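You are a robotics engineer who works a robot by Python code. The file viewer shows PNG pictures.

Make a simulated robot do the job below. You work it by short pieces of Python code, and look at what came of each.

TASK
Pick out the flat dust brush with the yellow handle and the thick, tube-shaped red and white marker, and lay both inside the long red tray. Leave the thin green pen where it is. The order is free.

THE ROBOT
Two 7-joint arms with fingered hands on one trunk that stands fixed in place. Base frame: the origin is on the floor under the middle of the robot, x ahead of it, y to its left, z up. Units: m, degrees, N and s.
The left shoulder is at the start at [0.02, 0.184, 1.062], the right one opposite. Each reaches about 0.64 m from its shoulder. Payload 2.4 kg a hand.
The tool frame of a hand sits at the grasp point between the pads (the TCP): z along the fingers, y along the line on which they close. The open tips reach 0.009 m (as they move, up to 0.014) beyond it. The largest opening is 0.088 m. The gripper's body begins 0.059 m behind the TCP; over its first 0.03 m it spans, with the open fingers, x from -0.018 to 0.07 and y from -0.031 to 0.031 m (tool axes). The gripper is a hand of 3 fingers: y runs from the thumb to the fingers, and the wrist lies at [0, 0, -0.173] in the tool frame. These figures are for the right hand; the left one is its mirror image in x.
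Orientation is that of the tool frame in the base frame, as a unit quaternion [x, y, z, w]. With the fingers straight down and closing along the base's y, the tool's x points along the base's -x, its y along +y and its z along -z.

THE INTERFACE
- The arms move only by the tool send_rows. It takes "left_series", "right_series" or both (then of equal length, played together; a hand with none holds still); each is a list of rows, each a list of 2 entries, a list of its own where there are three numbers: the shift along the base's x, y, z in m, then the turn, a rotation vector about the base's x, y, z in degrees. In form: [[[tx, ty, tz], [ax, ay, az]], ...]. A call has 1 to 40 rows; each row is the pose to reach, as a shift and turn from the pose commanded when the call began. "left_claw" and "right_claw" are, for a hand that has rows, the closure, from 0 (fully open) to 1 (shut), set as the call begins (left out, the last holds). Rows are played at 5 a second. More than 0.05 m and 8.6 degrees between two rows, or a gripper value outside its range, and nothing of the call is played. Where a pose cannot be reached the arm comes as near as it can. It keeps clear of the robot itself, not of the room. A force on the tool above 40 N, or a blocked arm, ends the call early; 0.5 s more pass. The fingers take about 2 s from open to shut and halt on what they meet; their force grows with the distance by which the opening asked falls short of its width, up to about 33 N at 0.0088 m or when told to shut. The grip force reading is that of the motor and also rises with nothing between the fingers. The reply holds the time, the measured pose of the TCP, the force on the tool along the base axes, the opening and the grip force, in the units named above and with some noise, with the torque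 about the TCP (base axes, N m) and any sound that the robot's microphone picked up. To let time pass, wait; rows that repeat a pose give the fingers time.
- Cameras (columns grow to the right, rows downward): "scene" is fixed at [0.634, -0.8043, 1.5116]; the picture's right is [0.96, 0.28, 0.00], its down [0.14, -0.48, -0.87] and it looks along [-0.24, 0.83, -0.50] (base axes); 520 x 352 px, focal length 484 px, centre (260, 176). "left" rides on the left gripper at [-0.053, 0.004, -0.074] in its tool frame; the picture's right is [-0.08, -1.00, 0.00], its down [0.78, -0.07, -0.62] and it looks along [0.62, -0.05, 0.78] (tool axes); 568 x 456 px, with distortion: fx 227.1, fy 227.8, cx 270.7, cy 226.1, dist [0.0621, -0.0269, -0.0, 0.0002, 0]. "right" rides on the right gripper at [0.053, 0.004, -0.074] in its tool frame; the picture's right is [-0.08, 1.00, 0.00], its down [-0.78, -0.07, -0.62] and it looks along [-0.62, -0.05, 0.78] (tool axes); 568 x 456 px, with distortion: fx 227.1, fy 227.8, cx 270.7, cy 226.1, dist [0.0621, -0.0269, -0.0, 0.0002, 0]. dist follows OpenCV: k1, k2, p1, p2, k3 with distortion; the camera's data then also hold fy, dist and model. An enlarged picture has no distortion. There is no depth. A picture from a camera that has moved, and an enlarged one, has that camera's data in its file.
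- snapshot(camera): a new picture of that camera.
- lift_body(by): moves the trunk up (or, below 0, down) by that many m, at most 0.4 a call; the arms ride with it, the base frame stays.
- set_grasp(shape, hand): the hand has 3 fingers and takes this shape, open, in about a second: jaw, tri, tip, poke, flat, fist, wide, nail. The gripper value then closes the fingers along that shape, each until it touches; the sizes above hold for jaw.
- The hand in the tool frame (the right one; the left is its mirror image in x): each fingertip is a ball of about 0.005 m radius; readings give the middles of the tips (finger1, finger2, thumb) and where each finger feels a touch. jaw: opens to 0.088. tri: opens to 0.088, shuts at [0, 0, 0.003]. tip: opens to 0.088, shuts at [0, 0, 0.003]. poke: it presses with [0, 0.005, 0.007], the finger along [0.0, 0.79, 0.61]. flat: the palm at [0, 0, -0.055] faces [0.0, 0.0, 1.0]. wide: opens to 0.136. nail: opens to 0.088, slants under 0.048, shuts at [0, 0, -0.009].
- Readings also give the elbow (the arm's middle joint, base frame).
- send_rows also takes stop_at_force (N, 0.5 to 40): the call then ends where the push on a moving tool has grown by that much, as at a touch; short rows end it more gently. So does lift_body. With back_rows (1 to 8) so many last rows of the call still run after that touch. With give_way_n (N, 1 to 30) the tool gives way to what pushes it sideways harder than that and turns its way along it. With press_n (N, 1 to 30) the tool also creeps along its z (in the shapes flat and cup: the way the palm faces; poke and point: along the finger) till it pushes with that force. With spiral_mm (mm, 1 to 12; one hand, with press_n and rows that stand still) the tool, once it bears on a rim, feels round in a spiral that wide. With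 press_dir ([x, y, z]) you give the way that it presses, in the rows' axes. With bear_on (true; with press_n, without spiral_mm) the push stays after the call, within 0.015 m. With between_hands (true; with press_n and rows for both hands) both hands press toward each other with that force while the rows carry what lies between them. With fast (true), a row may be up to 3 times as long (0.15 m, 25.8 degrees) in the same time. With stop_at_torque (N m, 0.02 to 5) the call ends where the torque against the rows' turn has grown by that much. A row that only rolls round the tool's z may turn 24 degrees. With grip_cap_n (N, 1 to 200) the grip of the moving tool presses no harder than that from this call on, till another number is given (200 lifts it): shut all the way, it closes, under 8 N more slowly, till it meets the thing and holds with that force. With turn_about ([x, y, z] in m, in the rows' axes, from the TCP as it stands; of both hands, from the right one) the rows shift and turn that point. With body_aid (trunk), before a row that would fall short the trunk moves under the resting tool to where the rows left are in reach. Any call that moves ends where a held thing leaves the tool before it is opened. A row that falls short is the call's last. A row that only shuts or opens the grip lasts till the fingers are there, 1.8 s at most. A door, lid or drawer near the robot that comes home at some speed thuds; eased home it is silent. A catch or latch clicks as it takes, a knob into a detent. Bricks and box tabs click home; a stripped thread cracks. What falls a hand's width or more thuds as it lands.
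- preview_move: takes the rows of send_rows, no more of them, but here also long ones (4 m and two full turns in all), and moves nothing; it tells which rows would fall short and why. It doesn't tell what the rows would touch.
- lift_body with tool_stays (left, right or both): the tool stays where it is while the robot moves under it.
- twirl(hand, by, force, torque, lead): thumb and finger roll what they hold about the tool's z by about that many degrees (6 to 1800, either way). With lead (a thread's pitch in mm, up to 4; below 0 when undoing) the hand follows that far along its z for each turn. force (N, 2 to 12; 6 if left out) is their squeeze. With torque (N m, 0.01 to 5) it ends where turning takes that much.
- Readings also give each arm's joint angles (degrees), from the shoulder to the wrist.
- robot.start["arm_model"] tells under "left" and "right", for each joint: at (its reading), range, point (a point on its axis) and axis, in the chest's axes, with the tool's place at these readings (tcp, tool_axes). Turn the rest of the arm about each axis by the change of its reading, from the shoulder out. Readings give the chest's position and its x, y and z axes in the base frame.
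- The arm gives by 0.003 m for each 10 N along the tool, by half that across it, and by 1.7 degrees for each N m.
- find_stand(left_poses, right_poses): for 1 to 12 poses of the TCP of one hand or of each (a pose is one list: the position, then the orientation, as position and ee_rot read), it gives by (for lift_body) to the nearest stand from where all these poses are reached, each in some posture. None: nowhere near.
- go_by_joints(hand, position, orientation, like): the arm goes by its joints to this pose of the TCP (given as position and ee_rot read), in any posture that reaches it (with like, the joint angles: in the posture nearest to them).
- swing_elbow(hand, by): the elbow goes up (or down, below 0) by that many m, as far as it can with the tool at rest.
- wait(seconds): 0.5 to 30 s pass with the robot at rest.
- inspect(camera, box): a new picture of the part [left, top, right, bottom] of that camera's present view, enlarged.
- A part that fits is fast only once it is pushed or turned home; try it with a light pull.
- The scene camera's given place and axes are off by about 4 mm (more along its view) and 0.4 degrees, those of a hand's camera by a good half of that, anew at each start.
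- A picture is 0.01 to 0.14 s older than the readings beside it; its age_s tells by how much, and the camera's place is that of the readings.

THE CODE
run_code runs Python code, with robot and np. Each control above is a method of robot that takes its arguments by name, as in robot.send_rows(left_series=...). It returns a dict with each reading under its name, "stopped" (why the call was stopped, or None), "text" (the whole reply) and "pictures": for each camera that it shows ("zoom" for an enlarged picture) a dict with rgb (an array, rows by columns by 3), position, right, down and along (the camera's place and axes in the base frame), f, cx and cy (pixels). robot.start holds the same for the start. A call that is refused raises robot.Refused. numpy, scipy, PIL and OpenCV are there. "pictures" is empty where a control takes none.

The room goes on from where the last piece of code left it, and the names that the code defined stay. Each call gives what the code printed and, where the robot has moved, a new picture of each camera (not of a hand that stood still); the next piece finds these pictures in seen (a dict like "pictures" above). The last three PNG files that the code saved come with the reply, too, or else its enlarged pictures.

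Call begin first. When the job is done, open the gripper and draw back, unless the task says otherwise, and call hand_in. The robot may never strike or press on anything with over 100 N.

Request:
begin()

```text
The code runs in /workdir/runs/start0.
time: 0.0
left_position: [0.2481, 0.3033, 1.029]
left_ee_rot: [0.0, 1.0, 0.0, 0.0]
left_contact_force: [0.3, 0.4, 0.3]
left_ft_torque: [-0.01, 0.0, 0.02]
left_finger_gap: 0.0876
left_grasp_force: 0.1
left_shape: jaw
left_fingertips: [[-0.0076, 0.0487, 0.0031], [0.0081, 0.0484, 0.0029], [-0.0001, -0.0495, 0.0033]]
left_joint angles: [169.4, -4.2, -33.6, 114.6, 10.9, -59.3, 51.8]
left_elbow: [0.087, 0.1816, 1.2936]
right_position: [0.2713, 0.0487, 1.0355]
right_ee_rot: [0.0, 1.0, -0.001, 0.0]
right_contact_force: [0.0, 0.0, -0.7]
right_ft_torque: [-0.04, -0.04, 0.0]
right_finger_gap: 0.088
right_grasp_force: 0.1
right_shape: jaw
right_fingertips: [[0.0075, 0.0485, 0.0041], [-0.0084, 0.0486, 0.0042], [-0.0003, -0.0499, 0.0028]]
right_joint angles: [148.5, -6.4, 55.8, 86.1, -23.5, -71.6, -29.4]
right_elbow: [0.1565, -0.1369, 1.2558]
trunk travel left (down, up): [-0.275, 0.555]
chest position: [0.0009, 0.0002, 1.0621]
chest axes: [[1.0, -0.0002, -0.0002], [0.0002, 1.0, -0.0001], [0.0002, 0.0001, 1.0]]
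at 0 s; pictures: scene, right, left
```

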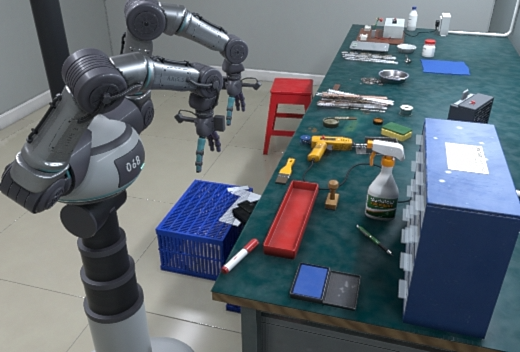

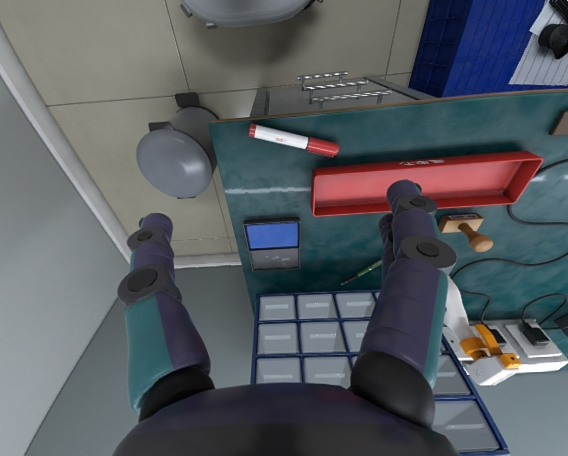

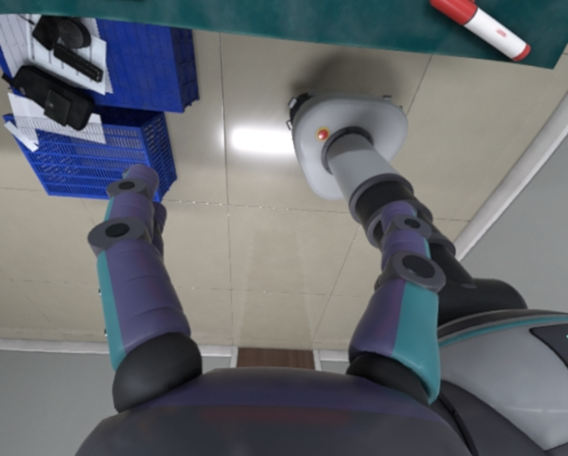

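```python
print(robot.start.keys())
for k,p in robot.start['pictures'].items():
    print(k,{a:b for a,b in p.items() if a!='rgb'})
print(robot.start['arm_model'])
r=robot.inspect(camera='scene',box=[200,120,420,320])
r=robot.inspect(camera='scene',box=[260,130,350,200])
r=robot.inspect(camera='right',box=[220,90,568,330])
```

```text
dict_keys(['stopped', 'text', 'time', 'left_position', 'left_ee_rot', 'left_contact_force', 'left_ft_torque', 'left_finger_gap', 'left_grasp_force', 'left_shape', 'left_fingertips', 'left_joint angles', 'left_elbow', 'right_position', 'right_ee_rot', 'right_contact_force', 'right_ft_torque', 'right_finger_gap', 'right_grasp_force', 'right_shape', 'right_fingertips', 'right_joint angles', 'right_elbow', 'trunk travel left (down, up)', 'chest position', 'chest axes', 'pictures', 'arm_model'])
scene {'position': array([ 0.634 , -0.8043,  1.5116]), 'right': array([0.9599, 0.2804, 0.    ]), 'down': array([ 0.1392, -0.4767, -0.868 ]), 'along': array([-0.2433,  0.8332, -0.4966]), 'f': 483.6, 'cx': 260.0, 'cy': 176.0, 'age_s': 0.1}
right {'position': array([0.2181, 0.0534, 1.1091]), 'right': array([ 8.430e-02,  9.965e-01, -3.000e-04]), 'down': array([ 0.7802, -0.0658,  0.6221]), 'along': array([ 0.6198, -0.0527, -0.7829]), 'f': 227.1, 'cx': 270.7, 'cy': 226.1, 'fy': 227.8, 'dist': array([ 0.0621, -0.0269, -0.    ,  0.0002,  0.    ]), 'model': 'radial', 'age_s': 0.022}
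left {'position': array([0.3023, 0.3078, 1.1042]), 'right': array([ 8.480e-02, -9.964e-01, -4.000e-04]), 'down': array([-0.7808, -0.0667,  0.6213]), 'along': array([-0.6191, -0.0524, -0.7836]), 'f': 227.1, 'cx': 270.7, 'cy': 226.1, 'fy': 227.8, 'dist': array([ 0.0621, -0.0269, -0.    ,  0.0002,  0.    ]), 'model': 'radial', 'age_s': 0.035}
{'left': {'at': [169.42, -4.24, -33.56, 114.59, 10.86, -59.3, 51.77], 'range': [[-66.0, 170.0], [-23.0, 147.0], [-147.0, 147.0], [2.0, 144.0], [-164.0, 164.0], [-115.0, 115.0], [-172.0, 172.0]], 'point': [[0.0198, 0.1231, 0.0002], [0.0198, 0.1842, 0.0003], [0.0329, 0.1789, 0.0706], [0.0852, 0.1809, 0.2318], [0.1463, 0.2228, 0.2179], [0.2478, 0.3027, 0.1413], [0.2478, 0.3027, 0.0863]], 'axis': [[0.0, -1.0, -0.0001], [-0.983, 0.0, 0.1834], [-0.1829, 0.0741, -0.9803], [-0.5321, 0.831, 0.1621], [-0.6756, -0.5321, 0.5103], [0.6187, -0.7856, 0.0], [-0.0001, -0.0001, 1.0]], 'slides': [False, False, False, False, False, False, False], 'tcp': [0.2478, 0.3027, -0.0318], 'tool_axes': [[-1.0, 0.0002, -0.0001], [0.0002, 1.0, 0.0001], [0.0001, 0.0001, -1.0]]}, 'right': {'at': [148.55, -6.42, 55.79, 86.14, -23.51, -71.64, -29.38], 'range': [[-66.0, 170.0], [-23.0, 147.0], [-147.0, 147.0], [2.0, 144.0], [-164.0, 164.0], [-115.0, 115.0], [-172.0, 172.0]], 'point': [[0.0198, -0.1233, 0.0002], [0.0198, -0.1844, 0.0002], [0.057, -0.1764, 0.0611], [0.1551, -0.1362, 0.1933], [0.2007, -0.0762, 0.1939], [0.2706, 0.048, 0.1467], [0.2707, 0.0481, 0.0917]], 'axis': [[0.0, -1.0, -0.0001], [0.8532, 0.0, -0.5216], [0.5183, 0.1117, 0.8479], [-0.7384, 0.5586, 0.3778], [0.4653, 0.8275, -0.3141], [0.8718, -0.4898, 0.001], [0.0013, 0.0003, -1.0]], 'slides': [False, False, False, False, False, False, False], 'tcp': [0.2708, 0.0481, -0.0264], 'tool_axes': [[-1.0, -0.001,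 -0.0013], [-0.001, 1.0, 0.0003], [0.0013, 0.0003, -1.0]]}}
at 0 s; pictures: 002_zoom.png, 003_zoom.png, 004_zoom.png
```

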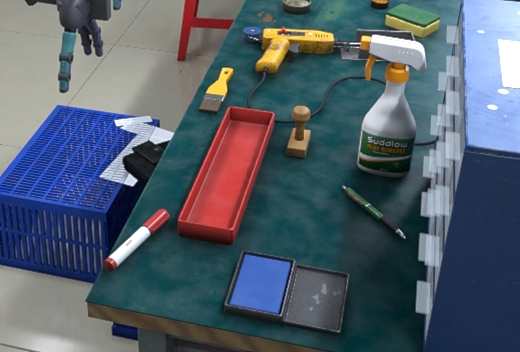

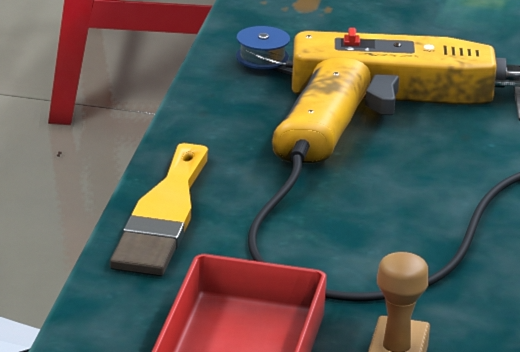

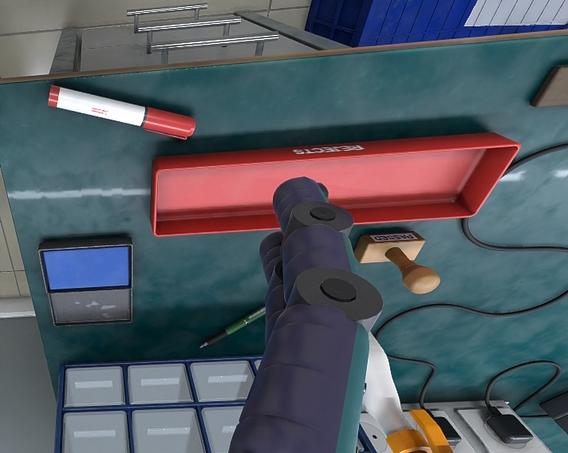

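```python
import cv2
from PIL import Image
from scipy.spatial.transform import Rotation as R
np.set_printoptions(precision=4,suppress=True)
def ray(p,u,v):
    fy=p.get('fy',p['f'])
    if 'dist' in p and p['dist'] is not None:
        K=np.array([[p['f'],0,p['cx']],[0,fy,p['cy']],[0,0,1.]])
        x,y=cv2.undistortPoints(np.array([[[u,v]]],float),K,np.array(p['dist'],float))[0,0]
    else:
        x=(u-p['cx'])/p['f'];y=(v-p['cy'])/fy
    d=np.array(p['along'])+x*np.array(p['right'])+y*np.array(p['down'])
    return np.array(p['position']),d/np.linalg.norm(d)
def tri(*obs):
    A=np.zeros((3,3));b=np.zeros(3);rs=[ray(*o) for o in obs]
    for o,d in rs:
        M=np.eye(3)-np.outer(d,d);A+=M;b+=M@o
    X=np.linalg.solve(A,b)
    return X,[round(float(np.linalg.norm(np.cross(X-o,d))),4) for o,d in rs]
def onz(p,u,v,z):
    o,d=ray(p,u,v);return o+d*(z-o[2])/d[2]
def proj(p,X):
    d=np.array(X)-p['position'];x=d@p['right']/(d@p['along']);y=d@p['down']/(d@p['along'])
    if 'dist' in p and p['dist'] is not None:
        r2=x*x+y*y;k=1+p['dist'][0]*r2+p['dist'][1]*r2*r2;x*=k;y*=k
    return np.array([p['cx']+p['f']*x,p['cy']+p.get('fy',p['f'])*y])
S=robot.start['pictures']
z1=robot.inspect(camera='scene',box=[200,120,420,320])['pictures']['zoom']
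z3=robot.inspect(camera='right',box=[220,90,568,330])['pictures']['zoom']
print({a:b for a,b in z1.items() if a!='rgb'},z1['rgb'].shape)
print('marker tail',tri((z1,109,265),(z3,51,95)))
print('marker cap',tri((z1,164,214),(z3,193,128)))
print('marker tail L',tri((S['left'],524,53),(z3,51,95)))
print('tray near left rim',tri((z1,179,221),(z3,153,158)))
print('tray near right rim',tri((z1,235,231),(z3,154,236)))
print('tray far left rim',tri((z1,229,107),(z3,521,144)))
print('tray far right rim',tri((z1,274,112),(z3,471,215)))
print('table corner',tri((z1,87,304),(S['right'],208,122),(S['left'],553,68)))
print('pen tip',tri((z1,405,238),(z3,200,347)))
```

```text
{'position': array([ 0.634 , -0.8043,  1.5116]), 'right': array([0.9599, 0.2804, 0.    ]), 'down': array([ 0.1392, -0.4767, -0.868 ]), 'along': array([-0.2433,  0.8332, -0.4966]), 'f': 851.1, 'cx': 172.0, 'cy': 98.6, 'age_s': 0.1} (352, 520, 3)
marker tail (array([0.3115, 0.0138, 0.7563]), [0.0039, 0.0039])
marker cap (array([0.3506, 0.1416, 0.7578]), [0.0056, 0.0056])
marker tail L (array([0.3138, 0.0163, 0.7686]), [0.0022, 0.0022])
tray near left rim (array([0.377 , 0.1071, 0.7722]), [0.0012, 0.0012])
tray near right rim (array([0.4608, 0.1069, 0.7774]), [0.0038, 0.0038])
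tray far left rim (array([0.3793, 0.4219, 0.7867]), [0.0056, 0.0056])
tray far right rim (array([0.4552, 0.4222, 0.7869]), [0.0032, 0.0032])
table corner (array([ 0.3038, -0.0519,  0.7445]), [0.0029, 0.0043, 0.0045])
pen tip (array([0.6857, 0.1843, 0.7571]), [0.004, 0.004])
at 0 s; pictures: 005_zoom.png, 006_zoom.png
```

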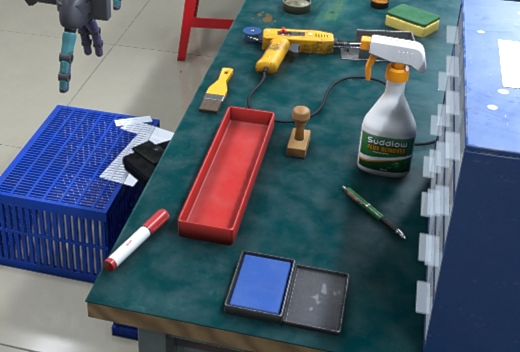

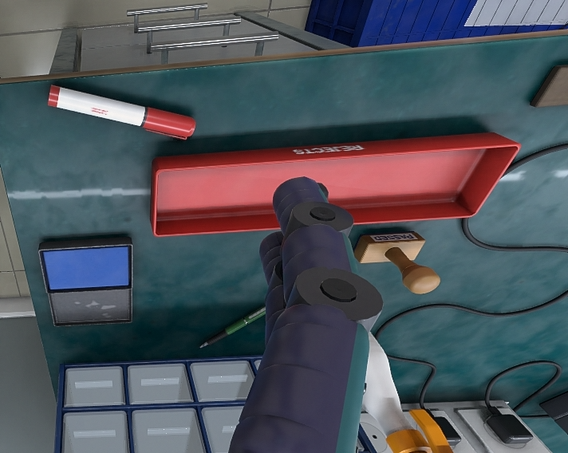

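```python
z2=robot.inspect(camera='scene',box=[260,130,350,200])['pictures']['zoom']
for n,(u,v) in dict(handle_end=(192,146),neck=(180,180),ferr=(155,225),bl=(111,263),br=(163,268),trayFL=(197,256),trayFR=(326,272)).items():
    print(n,onz(z2,u,v,0.757),onz(z2,u,v,0.78))
def pv(hand,shift,rot):
    r=robot.preview_move(**{hand+'_series':[[list(shift),list(rot)]]})
    print(hand,shift,rot,r['text'])
for a in (90,-90):
    pv('left',[0.08,0.22,-0.14],[0,0,a])
    pv('left',[0.08,0.22,-0.27],[0,0,a])
for a in (73,-107):
    pv('right',[0.06,0.03,-0.14],[0,0,a])
    pv('right',[0.06,0.03,-0.27],[0,0,a])
```

```text
handle_end [0.3334 0.6011 0.757 ] [0.3426 0.5583 0.78  ]
neck [0.3366 0.5527 0.757 ] [0.3457 0.5114 0.78  ]
ferr [0.3352 0.4908 0.757 ] [0.3443 0.4513 0.78  ]
bl [0.3206 0.4376 0.757 ] [0.3301 0.3997 0.78  ]
br [0.3525 0.4407 0.757 ] [0.3611 0.4027 0.78  ]
trayFL [0.3691 0.4606 0.757 ] [0.3772 0.422  0.78  ]
trayFR [0.4486 0.4638 0.757 ] [0.4542 0.4251 0.78  ]
left [0.08, 0.22, -0.14] [0, 0, 90] every row is in reach
left fingertips at the last pose, as now bent (base frame): [[0.279, 0.531, 0.887], [0.279, 0.515, 0.887], [0.378, 0.523, 0.887]]
left [0.08, 0.22, -0.27] [0, 0, 90] left hand would fall short: row 1 (row 1: the arm is stretched; short by 0.017 m and 4.0 degrees; the last pose is in reach with the trunk moved by -0.05 m; with body_aid the robot looks for a place from which the rows are in reach)
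left fingertips at the last pose, as now bent (base frame): [[0.279, 0.531, 0.757], [0.279, 0.515, 0.757], [0.378, 0.523, 0.757]]
left [0.08, 0.22, -0.14] [0, 0, -90] every row is in reach
left fingertips at the last pose, as now bent (base frame): [[0.377, 0.515, 0.887], [0.377, 0.531, 0.887], [0.278, 0.523, 0.887]]
left [0.08, 0.22, -0.27] [0, 0, -90] left hand would fall short: row 1 (row 1: the arm is stretched; short by 0.017 m and 4.0 degrees; the last pose is in reach with the trunk moved by -0.05 m; with body_aid the robot looks for a place from which the rows are in reach)
left fingertips at the last pose, as now bent (base frame): [[0.377, 0.515, 0.757], [0.377, 0.531, 0.757], [0.278, 0.523, 0.757]]
right [0.06, 0.03, -0.14] [0, 0, 73] every row is in reach
right fingertips at the last pose, as now bent (base frame): [[0.282, 0.085, 0.891], [0.286, 0.1, 0.891], [0.379, 0.064, 0.892]]
right [0.06, 0.03, -0.27] [0, 0, 73] every row is in reach
right fingertips at the last pose, as now bent (base frame): [[0.282, 0.085, 0.761], [0.286, 0.1, 0.761], [0.379, 0.064, 0.762]]
right [0.06, 0.03, -0.14] [0, 0, -107] every row is in reach
right fingertips at the last pose, as now bent (base frame): [[0.38, 0.072, 0.891], [0.376, 0.056, 0.891], [0.283, 0.093, 0.892]]
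right [0.06, 0.03, -0.27] [0, 0, -107] every row is in reach
right fingertips at the last pose, as now bent (base frame): [[0.38, 0.072, 0.761], [0.376, 0.056, 0.761], [0.283, 0.093, 0.762]]
at 0 s; pictures: scene, 007_zoom.png
```

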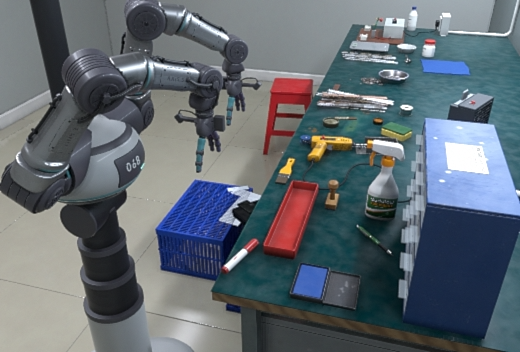

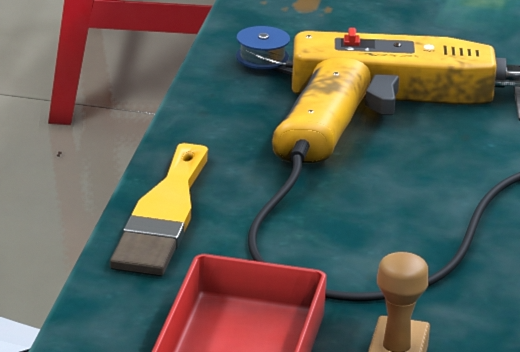

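```python
last=robot.start
R0=R.from_quat([0,1,0,0])
def yaw(a): return R.from_euler('z',a,degrees=True)*R0
def show(r,h='left'):
    print('t',r['time'],'stopped',r['stopped'],'pos',r[h+'_position'],'yaw/tilt',(R.from_quat(r[h+'_ee_rot'])*R0.inv()).as_rotvec(degrees=True).round(1),'F',r[h+'_contact_force'],'gap',r[h+'_finger_gap'],'grip',r[h+'_grasp_force'],'J',r[h+'_joint angles'],'elbow',r[h+'_elbow'])
def rows_to(h,pos,rot=None,step=0.03,astep=7,hold=0):
    p0=np.array(last[h+'_position']);q0=R.from_quat(last[h+'_ee_rot'])
    d=np.array(pos)-p0
    a=np.zeros(3) if rot is None else (rot*q0.inv()).as_rotvec(degrees=True)
    n=int(max(1,np.ceil(np.linalg.norm(d)/step),np.ceil(np.linalg.norm(a)/astep)))
    rows=[[(d*i/n).tolist(),(a*i/n).tolist()] for i in range(1,n+1)]
    return rows+[rows[-1]]*hold
def go(h,pos,rot=None,step=0.03,astep=7,hold=0,claw=None,**kw):
    global last
    k={h+'_series':rows_to(h,pos,rot,step,astep,hold)}
    if claw is not None:k[h+'_claw']=claw
    last=robot.send_rows(**k,**kw);show(last,h);return last
print(robot.preview_move(right_series=rows_to('right',[0.25,-0.2,1.06],yaw(45)))['text'])
go('right',[0.25,-0.2,1.06],yaw(45))
print(robot.preview_move(left_series=rows_to('left',[0.33,0.48,0.98],yaw(-90)))['text'])
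go('left',[0.33,0.48,0.98],yaw(-90))
last=robot.lift_body(by=-0.09);show(last);print(last['text'])
```

```text
every row is in reach
right fingertips at the last pose, as now bent (base frame): [[0.209, -0.172, 1.056], [0.221, -0.16, 1.056], [0.285, -0.236, 1.056]]
t 2.3 stopped None pos [0.2507, -0.2016, 1.0556] yaw/tilt [ 0.1 -0.1 45. ] F [0.9, -0.3, 0.1] gap 0.088 grip 0.0 J [158.1, 52.2, 50.2, 116.7, -49.0, -91.8, -84.0] elbow [0.0957, -0.3605, 1.2044]
every row is in reach
left fingertips at the last pose, as now bent (base frame): [[0.379, 0.471, 0.978], [0.379, 0.487, 0.978], [0.28, 0.479, 0.978]]
t 5.6 stopped None pos [0.3294, 0.4799, 0.9814] yaw/tilt [  0.   -0.4 -89.8] F [0.1, 0.2, 1.4] gap 0.0876 grip 0.1 J [139.4, 38.9, -18.9, 51.6, -14.1, -76.2, -37.2] elbow [0.1535, 0.343, 1.1819]
t 7.2 stopped None pos [0.3296, 0.4802, 0.8942] yaw/tilt [  0.1  -0.3 -89.8] F [-1.1, 0.8, -0.4] gap 0.0876 grip 0.2 J [139.1, 38.6, -19.4, 51.2, -13.2, -76.4, -37.5] elbow [0.1576, 0.34, 1.0942]
time: 7.2
left_position: [0.3296, 0.4802, 0.8942]
left_ee_rot: [0.706, 0.708, 0.001, 0.002]
left_contact_force: [-1.1, 0.8, -0.4]
left_ft_torque: [-0.01, 0.01, -0.01]
left_finger_gap: 0.0876
left_grasp_force: 0.2
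left_shape: jaw
left_fingertips: [[-0.0076, 0.0487, 0.0031], [0.0081, 0.0484, 0.0029], [-0.0001, -0.0495, 0.0033]]
left_joint angles: [139.1, 38.6, -19.4, 51.2, -13.2, -76.4, -37.5]
left_elbow: [0.1576, 0.34, 1.0942]
right_position: [0.2514, -0.2024, 0.9678]
right_ee_rot: [-0.381, 0.925, 0.001, 0.0]
right_contact_force: [0.1, 0.6, 0.2]
right_ft_torque: [0.0, 0.01, 0.0]
right_finger_gap: 0.088
right_grasp_force: 0.1
right_shape: jaw
right_fingertips: [[0.0075, 0.0485, 0.0041], [-0.0084, 0.0486, 0.0042], [-0.0003, -0.0499, 0.0028]]
right_joint angles: [157.4, 52.3, 51.0, 116.6, -49.3, -92.2, -83.6]
right_elbow: [0.0962, -0.3603, 1.1138]
trunk travel left (down, up): [-0.185, 0.645]
chest position: [-0.0003, 0.0002, 0.9714]
chest axes: [[1.0, 0.0, -0.0002], [0.0, 1.0, 0.0], [0.0002, 0.0, 1.0]]
at 7 s; pictures: scene, right, left
```

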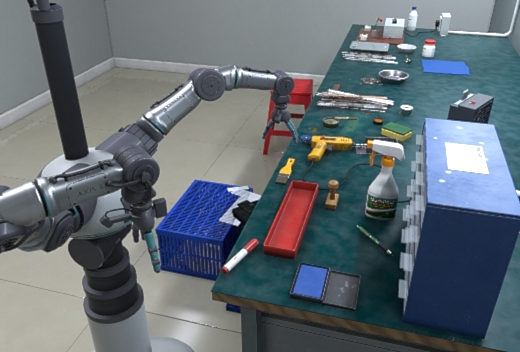

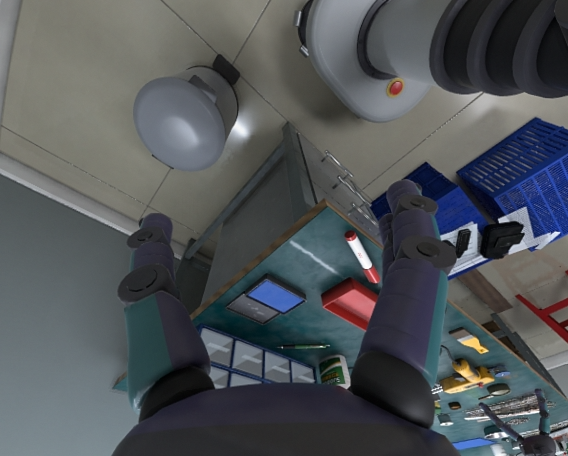

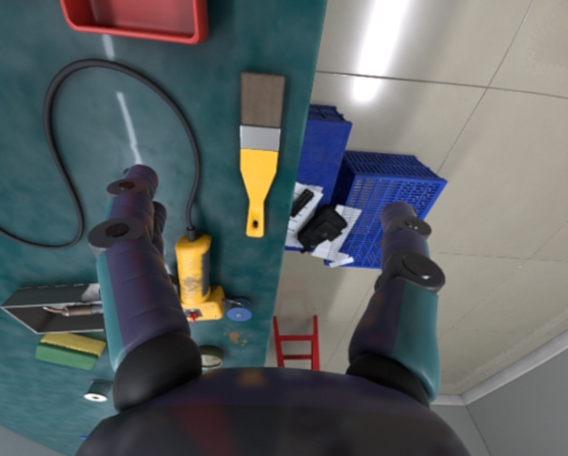

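```python
a1=robot.inspect(camera='left',box=[160,50,360,250])['pictures']['zoom']
go('left',[0.385,0.52,0.87],yaw(-90),hold=2)
p=robot.snapshot(camera='left')['pictures']['left']
c=proj(p,[0.335,0.52,0.755]);print(c)
a2=robot.inspect(camera='left',box=[int(c[0]-120),max(0,int(c[1]-130)),int(c[0]+120),max(0,int(c[1]-130))+240])['pictures']['zoom']
print(a1['rgb'].shape,a2['rgb'].shape)
```

```text
t 8.1 stopped None pos [0.3516, 0.4976, 0.8793] yaw/tilt [  0.    0.3 -90.3] F [-0.2, -0.3, 0.4] gap 0.0876 grip 0.1 J [114.7, 41.5, -9.7, 17.0, -7.1, -91.4, -42.4] elbow [0.1917, 0.3472, 1.0204]
[286.5975 154.7383]
(453, 568, 3) (453, 568, 3)
at 8 s; pictures: scene, left, 023_zoom.png, 026_zoom.png
```

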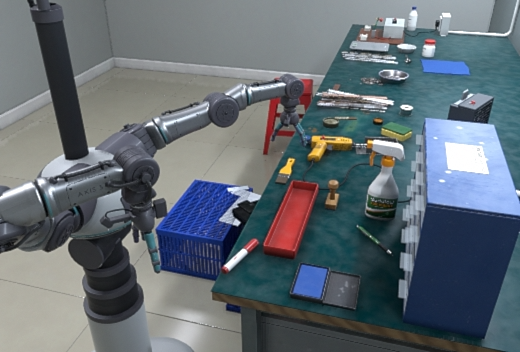

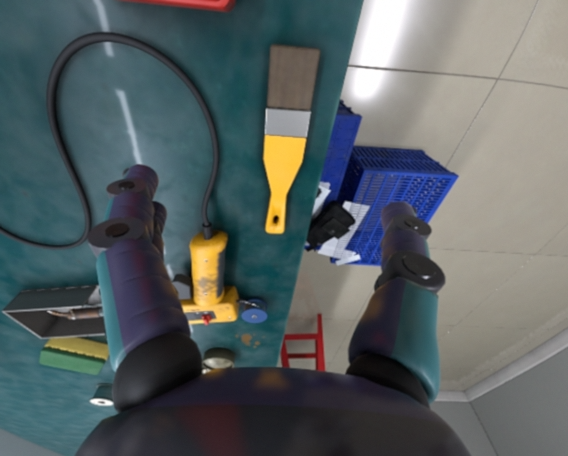

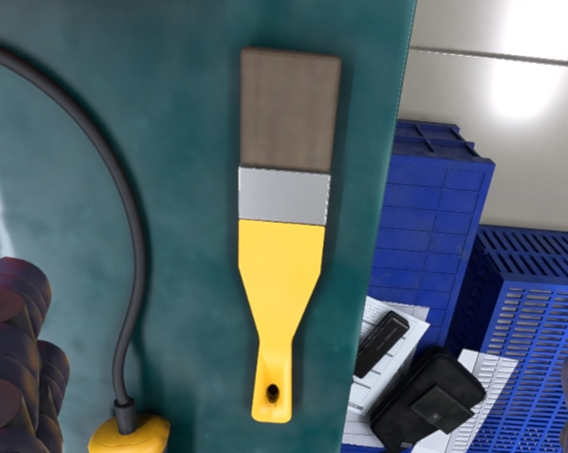

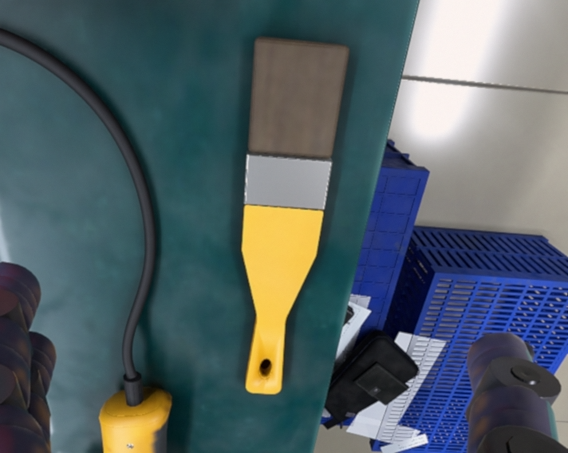

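```python
print(last['text'])
pts={'ferTL':((239,167),(247,155)),'ferTR':((330,175),(332,161)),'ferBL':((238,219),(245,204)),'ferBR':((326,224),(325,210)),'hole':((273,392),(265,366)),'brL':((243,48),(256,38)),'brR':((341,58),(349,46)),'shL':((238,267),(242,249)),'shR':((321,271),(317,253)),'end':((271,422),(263,393))}
for k,(u,v) in pts.items():
    print(k,tri((a1,*u),(a2,*v)),onz(a1,*u,0.76),onz(a2,*v,0.76))
print('hole',tri((a1,273,392),(a2,265,366),(z2,189,156)))
print('ferr',tri((a1,238,219),(a2,245,204),(z2,183,222)))
print('ferr',tri((a1,326,224),(a2,325,210),(z2,131,216)))
print('edge',onz(a1,400,110,0.75),onz(a1,345,420,0.75))
```

```text
time: 8.1
left_position: [0.3516, 0.4976, 0.8793]
left_ee_rot: [0.709, 0.705, 0.0, -0.002]
left_contact_force: [-0.2, -0.3, 0.4]
left_ft_torque: [0.02, -0.01, 0.0]
left_finger_gap: 0.0876
left_grasp_force: 0.1
left_shape: jaw
left_fingertips: [[-0.0076, 0.0487, 0.0031], [0.0081, 0.0484, 0.0029], [-0.0001, -0.0495, 0.0033]]
left_joint angles: [114.7, 41.5, -9.7, 17.0, -7.1, -91.4, -42.4]
left_elbow: [0.1917, 0.3472, 1.0204]
left hand out of reach, approached as far as the arm can: row 2 (row 2: the arm is stretched; short by 0.017 m and 0.0 degrees)
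right_position: [0.2515, -0.2024, 0.9674]
right_ee_rot: [-0.381, 0.925, 0.001, 0.0]
right_contact_force: [0.3, 0.7, 0.4]
right_ft_torque: [0.0, 0.0, 0.0]
right_finger_gap: 0.088
right_grasp_force: 0.2
right_shape: jaw
right_fingertips: [[0.0075, 0.0485, 0.0041], [-0.0084, 0.0486, 0.0042], [-0.0003, -0.0499, 0.0028]]
right_joint angles: [157.4, 52.4, 51.0, 116.6, -49.4, -92.1, -83.5]
right_elbow: [0.0962, -0.3603, 1.1138]
left joints allow a turn about the tool's z of: [130.0, -210.0]
trunk travel left (down, up): [-0.185, 0.645]
chest position: [-0.0003, 0.0002, 0.9714]
chest axes: [[1.0, 0.0001, -0.0003], [-0.0001, 1.0, 0.0], [0.0003, 0.0, 1.0]]
ferTL (array([0.3556, 0.484 , 0.7582]), [0.0003, 0.0003]) [0.3556 0.4833 0.76  ] [0.3555 0.4839 0.76  ]
ferTR (array([0.3216, 0.4829, 0.7616]), [0.0002, 0.0002]) [0.3216 0.4831 0.76  ] [0.3212 0.4834 0.76  ]
ferBL (array([0.3552, 0.501 , 0.7653]), [0.0003, 0.0003]) [0.3559 0.5028 0.76  ] [0.355  0.5029 0.76  ]
ferBR (array([0.3209, 0.5021, 0.7603]), [0.0005, 0.0005]) [0.3211 0.5017 0.76  ] [0.3206 0.5027 0.76  ]
hole (array([0.3383, 0.5902, 0.7568]), [0.0001, 0.0001]) [0.3382 0.5876 0.76  ] [0.3385 0.588  0.76  ]
brL (array([0.3549, 0.4468, 0.7543]), [0.0002, 0.0002]) [0.3545 0.4461 0.76  ] [0.3548 0.4468 0.76  ]
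brR (array([0.3219, 0.4464, 0.758 ]), [0.0001, 0.0001]) [0.3221 0.4461 0.76  ] [0.3222 0.4465 0.76  ]
shL (array([0.3552, 0.5205, 0.7656]), [0.0001, 0.0001]) [0.3558 0.523  0.76  ] [0.3551 0.5228 0.76  ]
shR (array([0.3211, 0.5215, 0.7608]), [0.0002, 0.0002]) [0.3211 0.5217 0.76  ] [0.3208 0.522  0.76  ]
end (array([0.3383, 0.6038, 0.7642]), [0.0001, 0.0001]) [0.3384 0.6073 0.76  ] [0.3379 0.6074 0.76  ]
hole (array([0.3369, 0.5899, 0.7563]), [0.0015, 0.0015, 0.0029])
ferr (array([0.3539, 0.5036, 0.7558]), [0.0024, 0.0012, 0.0036])
ferr (array([0.3189, 0.5041, 0.7536]), [0.0019, 0.0008, 0.0025])
edge [0.2981 0.4611 0.75  ] [0.2988 0.611  0.75  ]
at 8 s; pictures: none, as the robot has not moved
```

```python
go('left',[0.338,0.495,0.83],yaw(-90),hold=1)
go('left',[0.338,0.505,0.82],yaw(-90),hold=5,claw=0.48)
print(last['left_fingertips'])
b1=robot.inspect(camera='scene',box=[255,110,335,190])
last=robot.set_grasp(shape='nail',hand='left');show(last);print(last['left_fingertips'])
go('left',[0.338,0.505,0.82],yaw(-90),hold=5,claw=0.48)
print(last['left_fingertips'])
b2=robot.inspect(camera='scene',box=[255,110,335,190])
```

```text
t 9.0 stopped None pos [0.3393, 0.4923, 0.831] yaw/tilt [ -0.3   0.3 -89.8] F [0.0, -0.1, 0.2] gap 0.0876 grip 0.1 J [124.8, 42.2, -14.1, 44.0, -10.6, -71.8, -39.5] elbow [0.176, 0.3491, 1.0462]
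t 10.7 stopped None pos [0.3369, 0.5069, 0.8211] yaw/tilt [  0.4  -0.1 -90.2] F [0.0, 0.5, -0.4] gap 0.0437 grip 0.0 J [120.0, 44.5, -12.0, 38.1, -9.6, -73.0, -42.4] elbow [0.1793, 0.355, 1.0322]
[[-0.0087, 0.0267, 0.0032], [0.0082, 0.0277, 0.0032], [-0.0002, -0.0281, 0.0016]]
t 11.6 stopped None pos [0.3369, 0.5069, 0.8211] yaw/tilt [  0.4  -0.1 -90.2] F [0.3, 0.0, 0.8] gap 0.0872 grip 0.1 J [120.0, 44.5, -12.0, 38.1, -9.6, -73.0, -42.4] elbow [0.1793, 0.355, 1.0322]
[[-0.0083, 0.0492, 0.0046], [0.0083, 0.0494, 0.0038], [0.0003, -0.0497, 0.0032]]
t 13.1 stopped None pos [0.3412, 0.5044, 0.8183] yaw/tilt [ -0.3  -0.3 -89.9] F [0.1, 0.0, -0.7] gap 0.0446 grip 0.1 J [118.4, 44.3, -11.3, 36.5, -9.0, -74.1, -42.1] elbow [0.1808, 0.3548, 1.0279]
[[-0.0076, 0.0279, -0.0083], [0.0082, 0.028, -0.0079], [0.0009, -0.0279, -0.0084]]
at 13 s; pictures: scene, left, 030_zoom.png, 033_zoom.png
```

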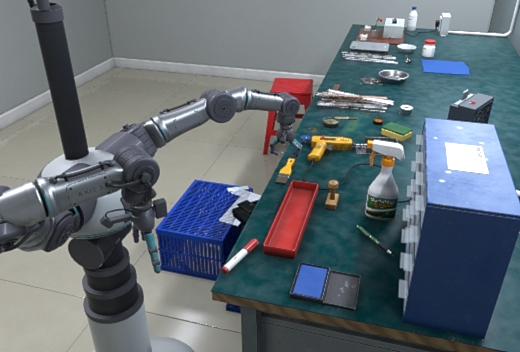

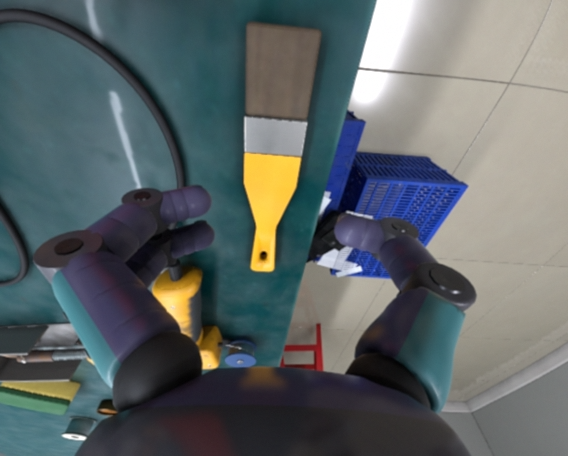

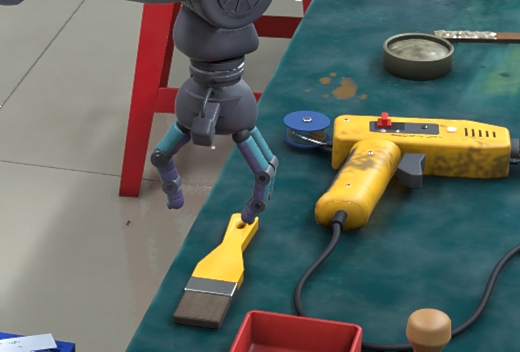

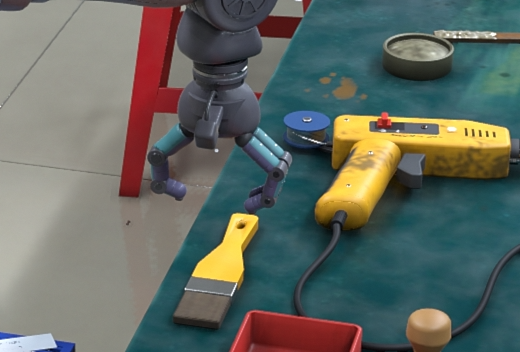

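```python
last=robot.set_grasp(shape='jaw',hand='left')
go('left',[0.338,0.49,0.89],yaw(-90),hold=1,claw=0)
go('left',[0.40,0.36,0.90],yaw(-90),hold=3)
t1=robot.snapshot(camera='left')['pictures']['left']
t1z=robot.inspect(camera='left',box=[130,0,380,200])['pictures']['zoom']
go('left',[0.42,0.22,0.90],yaw(-90),hold=3)
t2=robot.snapshot(camera='left')['pictures']['left']
t2z=robot.inspect(camera='left',box=[120,30,440,290])['pictures']['zoom']
go('left',[0.36,0.11,0.90],yaw(-90),hold=3)
t3=robot.snapshot(camera='left')['pictures']['left']
t3z=robot.inspect(camera='left',box=[100,20,400,260])['pictures']['zoom']
```

```text
t 15.2 stopped None pos [0.3363, 0.4909, 0.8912] yaw/tilt [  0.    0.3 -90. ] F [0.8, -1.0, 0.4] gap 0.0879 grip 0.1 J [132.0, 40.1, -16.4, 40.2, -12.0, -81.4, -39.5] elbow [0.1685, 0.3432, 1.0729]
t 16.9 stopped None pos [0.4025, 0.3574, 0.9012] yaw/tilt [ -0.3  -0.1 -89.9] F [0.6, 0.2, 0.4] gap 0.0879 grip 0.1 J [133.6, 21.4, -10.7, 55.0, -6.5, -75.3, -21.1] elbow [0.1972, 0.2743, 1.1036]
t 18.6 stopped None pos [0.4192, 0.222, 0.8973] yaw/tilt [  0.4  -0.5 -89.8] F [-0.3, -0.6, 0.1] gap 0.0879 grip 0.1 J [136.4, 4.0, -3.6, 67.4, -0.4, -68.4, -5.1] elbow [0.1983, 0.2013, 1.1279]
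t 20.3 stopped None pos [0.3594, 0.1109, 0.9016] yaw/tilt [  0.    0.5 -90.3] F [-0.2, -0.4, 0.4] gap 0.0879 grip 0.1 J [150.8, -10.5, 6.3, 90.3, 6.6, -59.8, 7.0] elbow [0.1572, 0.1364, 1.1658]
at 20 s; pictures: scene, left, 039_zoom.png, 042_zoom.png, 045_zoom.png
```

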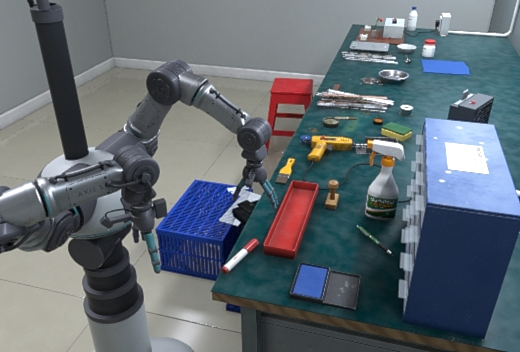

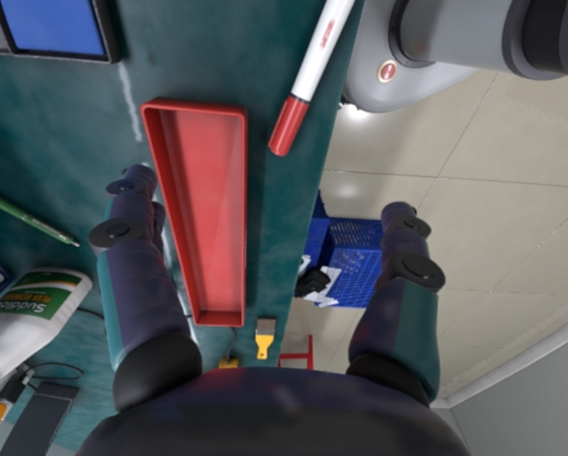

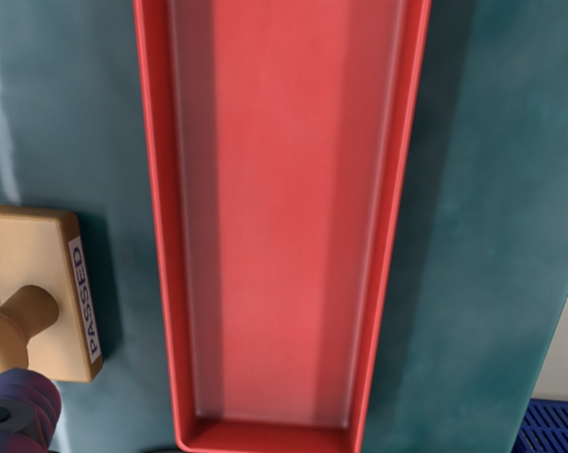

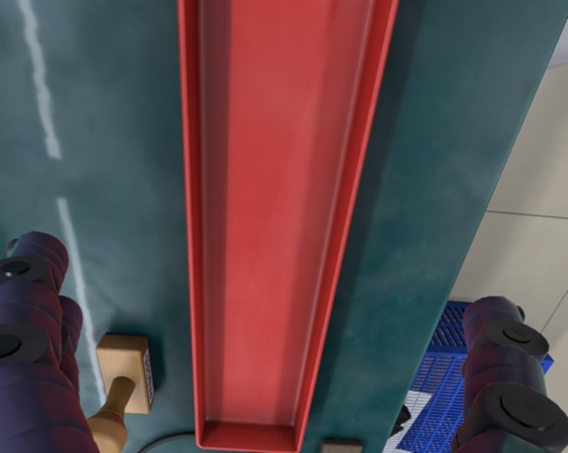

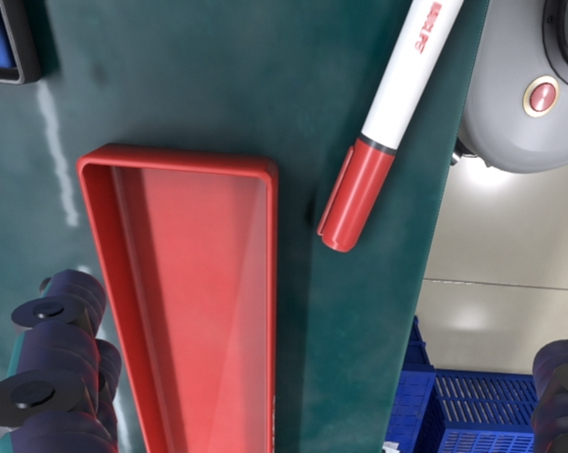

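```python
go('left',[0.335,0.04,0.88],yaw(-90),hold=3)
t4=robot.snapshot(camera='left')['pictures']['left']
t4z=robot.inspect(camera='left',box=[100,20,400,260])['pictures']['zoom']
Image.fromarray(t1['rgb']).resize((1136,912),Image.LANCZOS).save('t1.png')
Image.fromarray(t3['rgb']).resize((1136,912),Image.LANCZOS).save('t3.png')
Image.fromarray(t4z['rgb']).save('t4z.png')
```

```text
t 21.6 stopped None pos [0.3329, 0.0386, 0.8819] yaw/tilt [ -0.1   0.1 -89.8] F [-0.1, 0.9, 0.6] gap 0.0879 grip 0.0 J [149.8, -12.2, 22.3, 93.0, -1.5, -54.7, 26.3] elbow [0.1567, 0.1218, 1.1579]
at 22 s; pictures: scene, left, t1.png, t3.png, t4z.png
```

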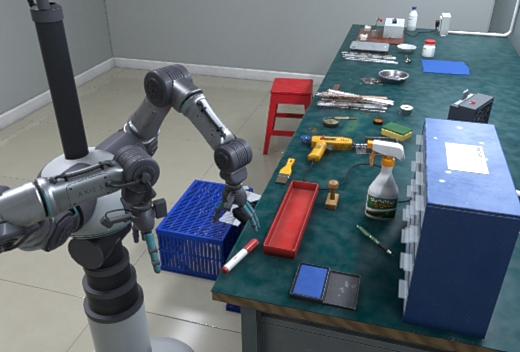

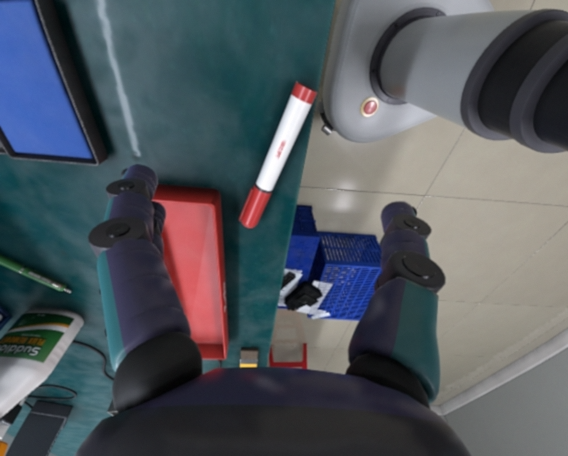

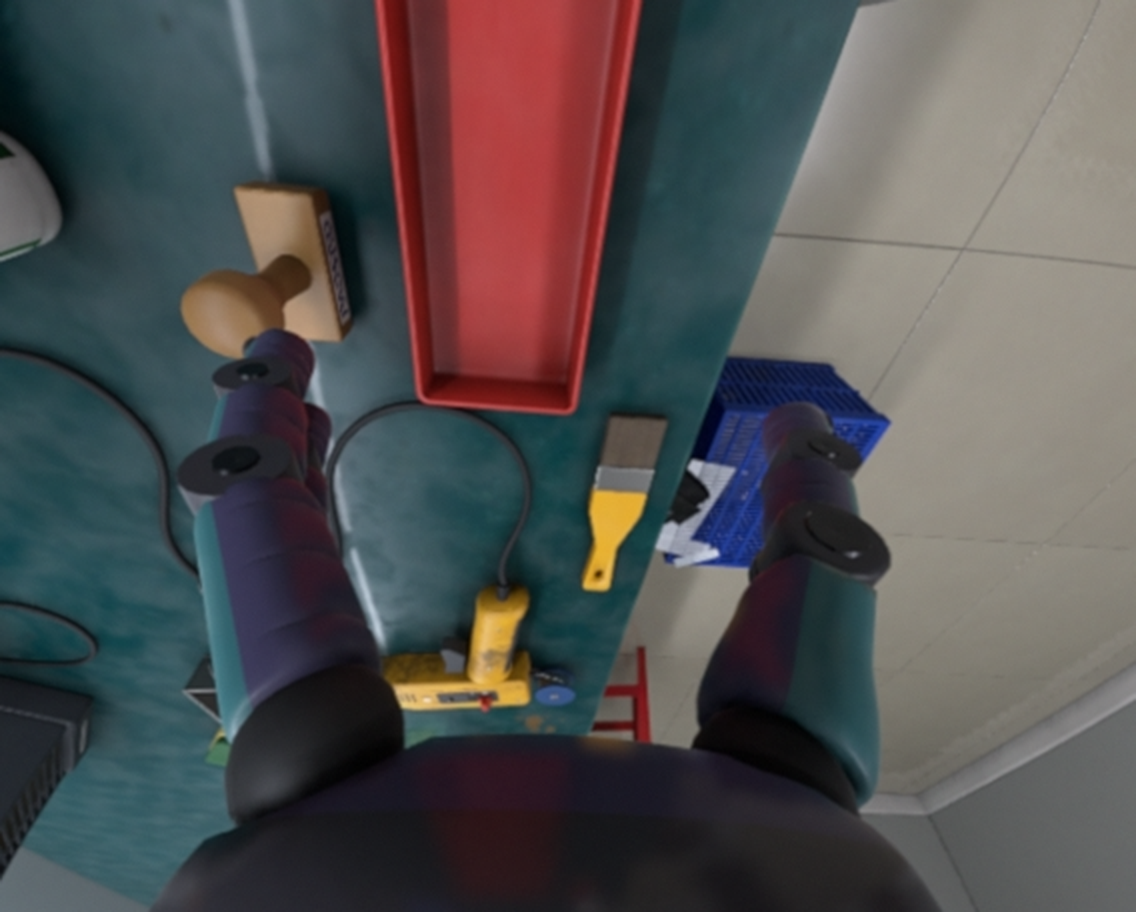

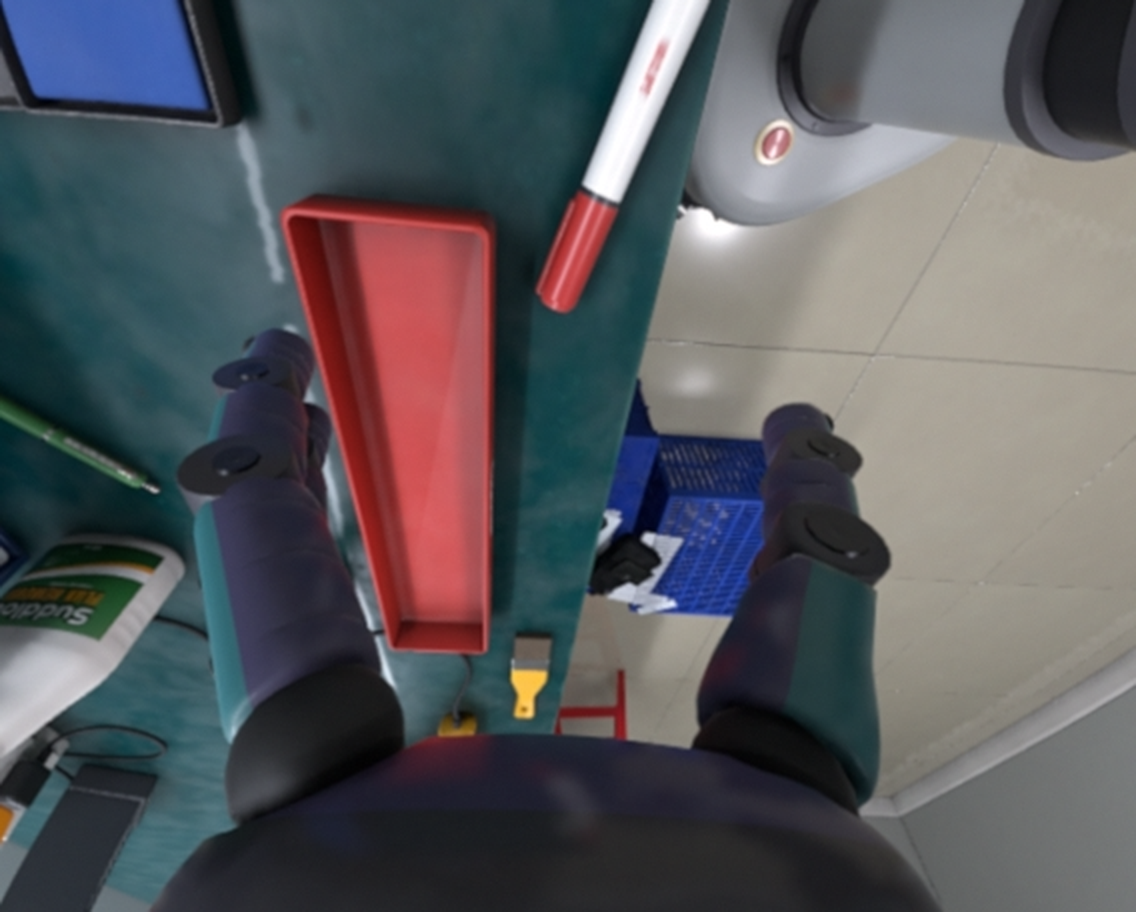

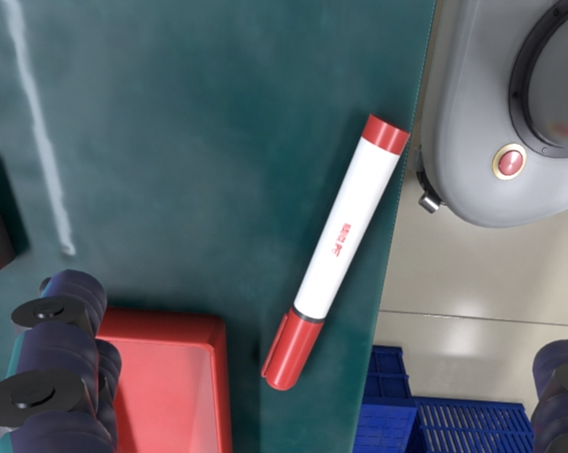

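```python
h=lambda u,v:((u+.5)/2-.5,(v+.5)/2-.5)
print('far +x rim',tri((t1,*h(418,404)),(t3,*h(389,651)),(t2z,196,447)))
print('far -x rim',tri((t1,*h(576,414)),(t3,*h(488,653)),(t2z,300,452)))
print('far +x floor',tri((t1z,196,419),(t3,*h(400,621)),(t2z,205,420)))
print('far -x floor',tri((t1z,349,428),(t3,*h(482,624)),(t2z,296,426)))
print('near -x rim',tri((t3z,276,172),(t4z,217,345)))
for z in (0.778,0.782):
    print(z,'outer',onz(t3z,77,160,z),onz(t3z,277,172,z),'inner',onz(t3z,84,166,z),onz(t3z,270,177,z))
    print(z,'t1 outer',onz(t1z,148,150,z),onz(t1z,410,150,z),'inner',onz(t1z,156,150,z),onz(t1z,403,150,z))
    print(z,'t2 outer',onz(t2z,181,100,z),onz(t2z,377,100,z),'inner',onz(t2z,186,100,z),onz(t2z,371,100,z))
print('floor',onz(t1z,180,150,0.752),onz(t1z,386,150,0.752))
print('marker band',tri((t3z,378,145),(t4z,308,317)))
print('marker capend',tri((t3z,339,245),(t4z,280,384)))
print('marker text',tri((t3z,428,28),(t4z,341,240)))
for z in (0.757,0.76):
    print(onz(t4z,371,114,z),onz(t4z,409,134,z),onz(t4z,294,307,z),onz(t4z,324,320,z),onz(t4z,279,388,z))
print('edge',onz(t4z,437,0,0.749),onz(t4z,353,450,0.749))
```

```text
far +x rim (array([0.4595, 0.4369, 0.7759]), [0.0013, 0.0004, 0.0009])
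far -x rim (array([0.3778, 0.4359, 0.7757]), [0.0006, 0.0003, 0.0008])
far +x floor (array([0.4557, 0.4337, 0.7509]), [0.0017, 0.0009, 0.0009])
far -x floor (array([0.3826, 0.4293, 0.7548]), [0.0015, 0.0025, 0.001])
near -x rim (array([0.3768, 0.1027, 0.781 ]), [0.0003, 0.0003])
0.778 outer [0.4573 0.1052 0.778 ] [0.3769 0.1032 0.778 ] inner [0.4551 0.1072 0.778 ] [0.3797 0.1054 0.778 ]
0.778 t1 outer [0.4574 0.3254 0.778 ] [0.3768 0.3185 0.778 ] inner [0.4549 0.3252 0.778 ] [0.379  0.3187 0.778 ]
0.778 t2 outer [0.4606 0.2    0.778 ] [0.3793 0.1929 0.778 ] inner [0.4585 0.1999 0.778 ] [0.3818 0.1932 0.778 ]
0.782 outer [0.4554 0.1042 0.782 ] [0.3766 0.1023 0.782 ] inner [0.4532 0.1062 0.782 ] [0.3794 0.1044 0.782 ]
0.782 t1 outer [0.4564 0.3251 0.782 ] [0.3774 0.3183 0.782 ] inner [0.4539 0.3248 0.782 ] [0.3795 0.3185 0.782 ]
0.782 t2 outer [0.4598 0.1994 0.782 ] [0.3803 0.1925 0.782 ] inner [0.4578 0.1993 0.782 ] [0.3827 0.1927 0.782 ]
floor [0.4531 0.3268 0.752 ] [0.3813 0.3207 0.752 ]
marker band (array([0.3353, 0.0922, 0.7665]), [0.0003, 0.0003])
marker capend (array([0.3474, 0.137 , 0.7637]), [0.0001, 0.0001])
marker text (array([0.3236, 0.053 , 0.7679]), [0.0001, 0.0001])
[0.3169 0.0074 0.757 ] [0.3009 0.0127 0.757 ] [0.3423 0.0926 0.757 ] [0.3266 0.0987 0.757 ] [0.3483 0.1452 0.757 ]
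[0.3172 0.0071 0.76  ] [0.3015 0.0123 0.76  ] [0.3422 0.091  0.76  ] [0.3268 0.097  0.76  ] [0.3481 0.1428 0.76  ]
edge [ 0.2983 -0.0277  0.749 ] [0.2977 0.2005 0.749 ]
at 22 s; pictures: none, as the robot has not moved
```

```python
M=np.array([0.3290,0.078])
go('left',[*M,0.83],yaw(-106.2),hold=4,claw=0.53)
go('left',[*M,0.79],yaw(-106.2),step=0.015,hold=3)
def tips(r=None):
    r=r or last
    return np.array(r['left_position'])+R.from_quat(r['left_ee_rot']).apply(np.array(r['left_fingertips']))
print(tips())
m1=robot.inspect(camera='left',box=[130,30,430,310])['pictures']['zoom']
```

```text
t 23.5 stopped None pos [0.33, 0.0775, 0.8294] yaw/tilt [   0.    -0.1 -106.3] F [0.8, -0.7, 0.3] gap 0.0405 grip 0.0 J [143.9, -6.0, 19.9, 102.5, -10.5, -42.0, 11.2] elbow [0.1786, 0.1482, 1.1494]
t 24.8 stopped None pos [0.3302, 0.0788, 0.7903] yaw/tilt [   0.    -0.1 -106.3] F [-0.1, -0.4, -0.1] gap 0.0413 grip 0.1 J [137.9, -7.9, 18.0, 103.2, -11.2, -34.8, 11.6] elbow [0.1953, 0.1395, 1.1317]
[[0.3533 0.064  0.7871]
 [0.3574 0.079  0.7878]
 [0.3053 0.086  0.7875]]
at 25 s; pictures: scene, left, 053_zoom.png
```

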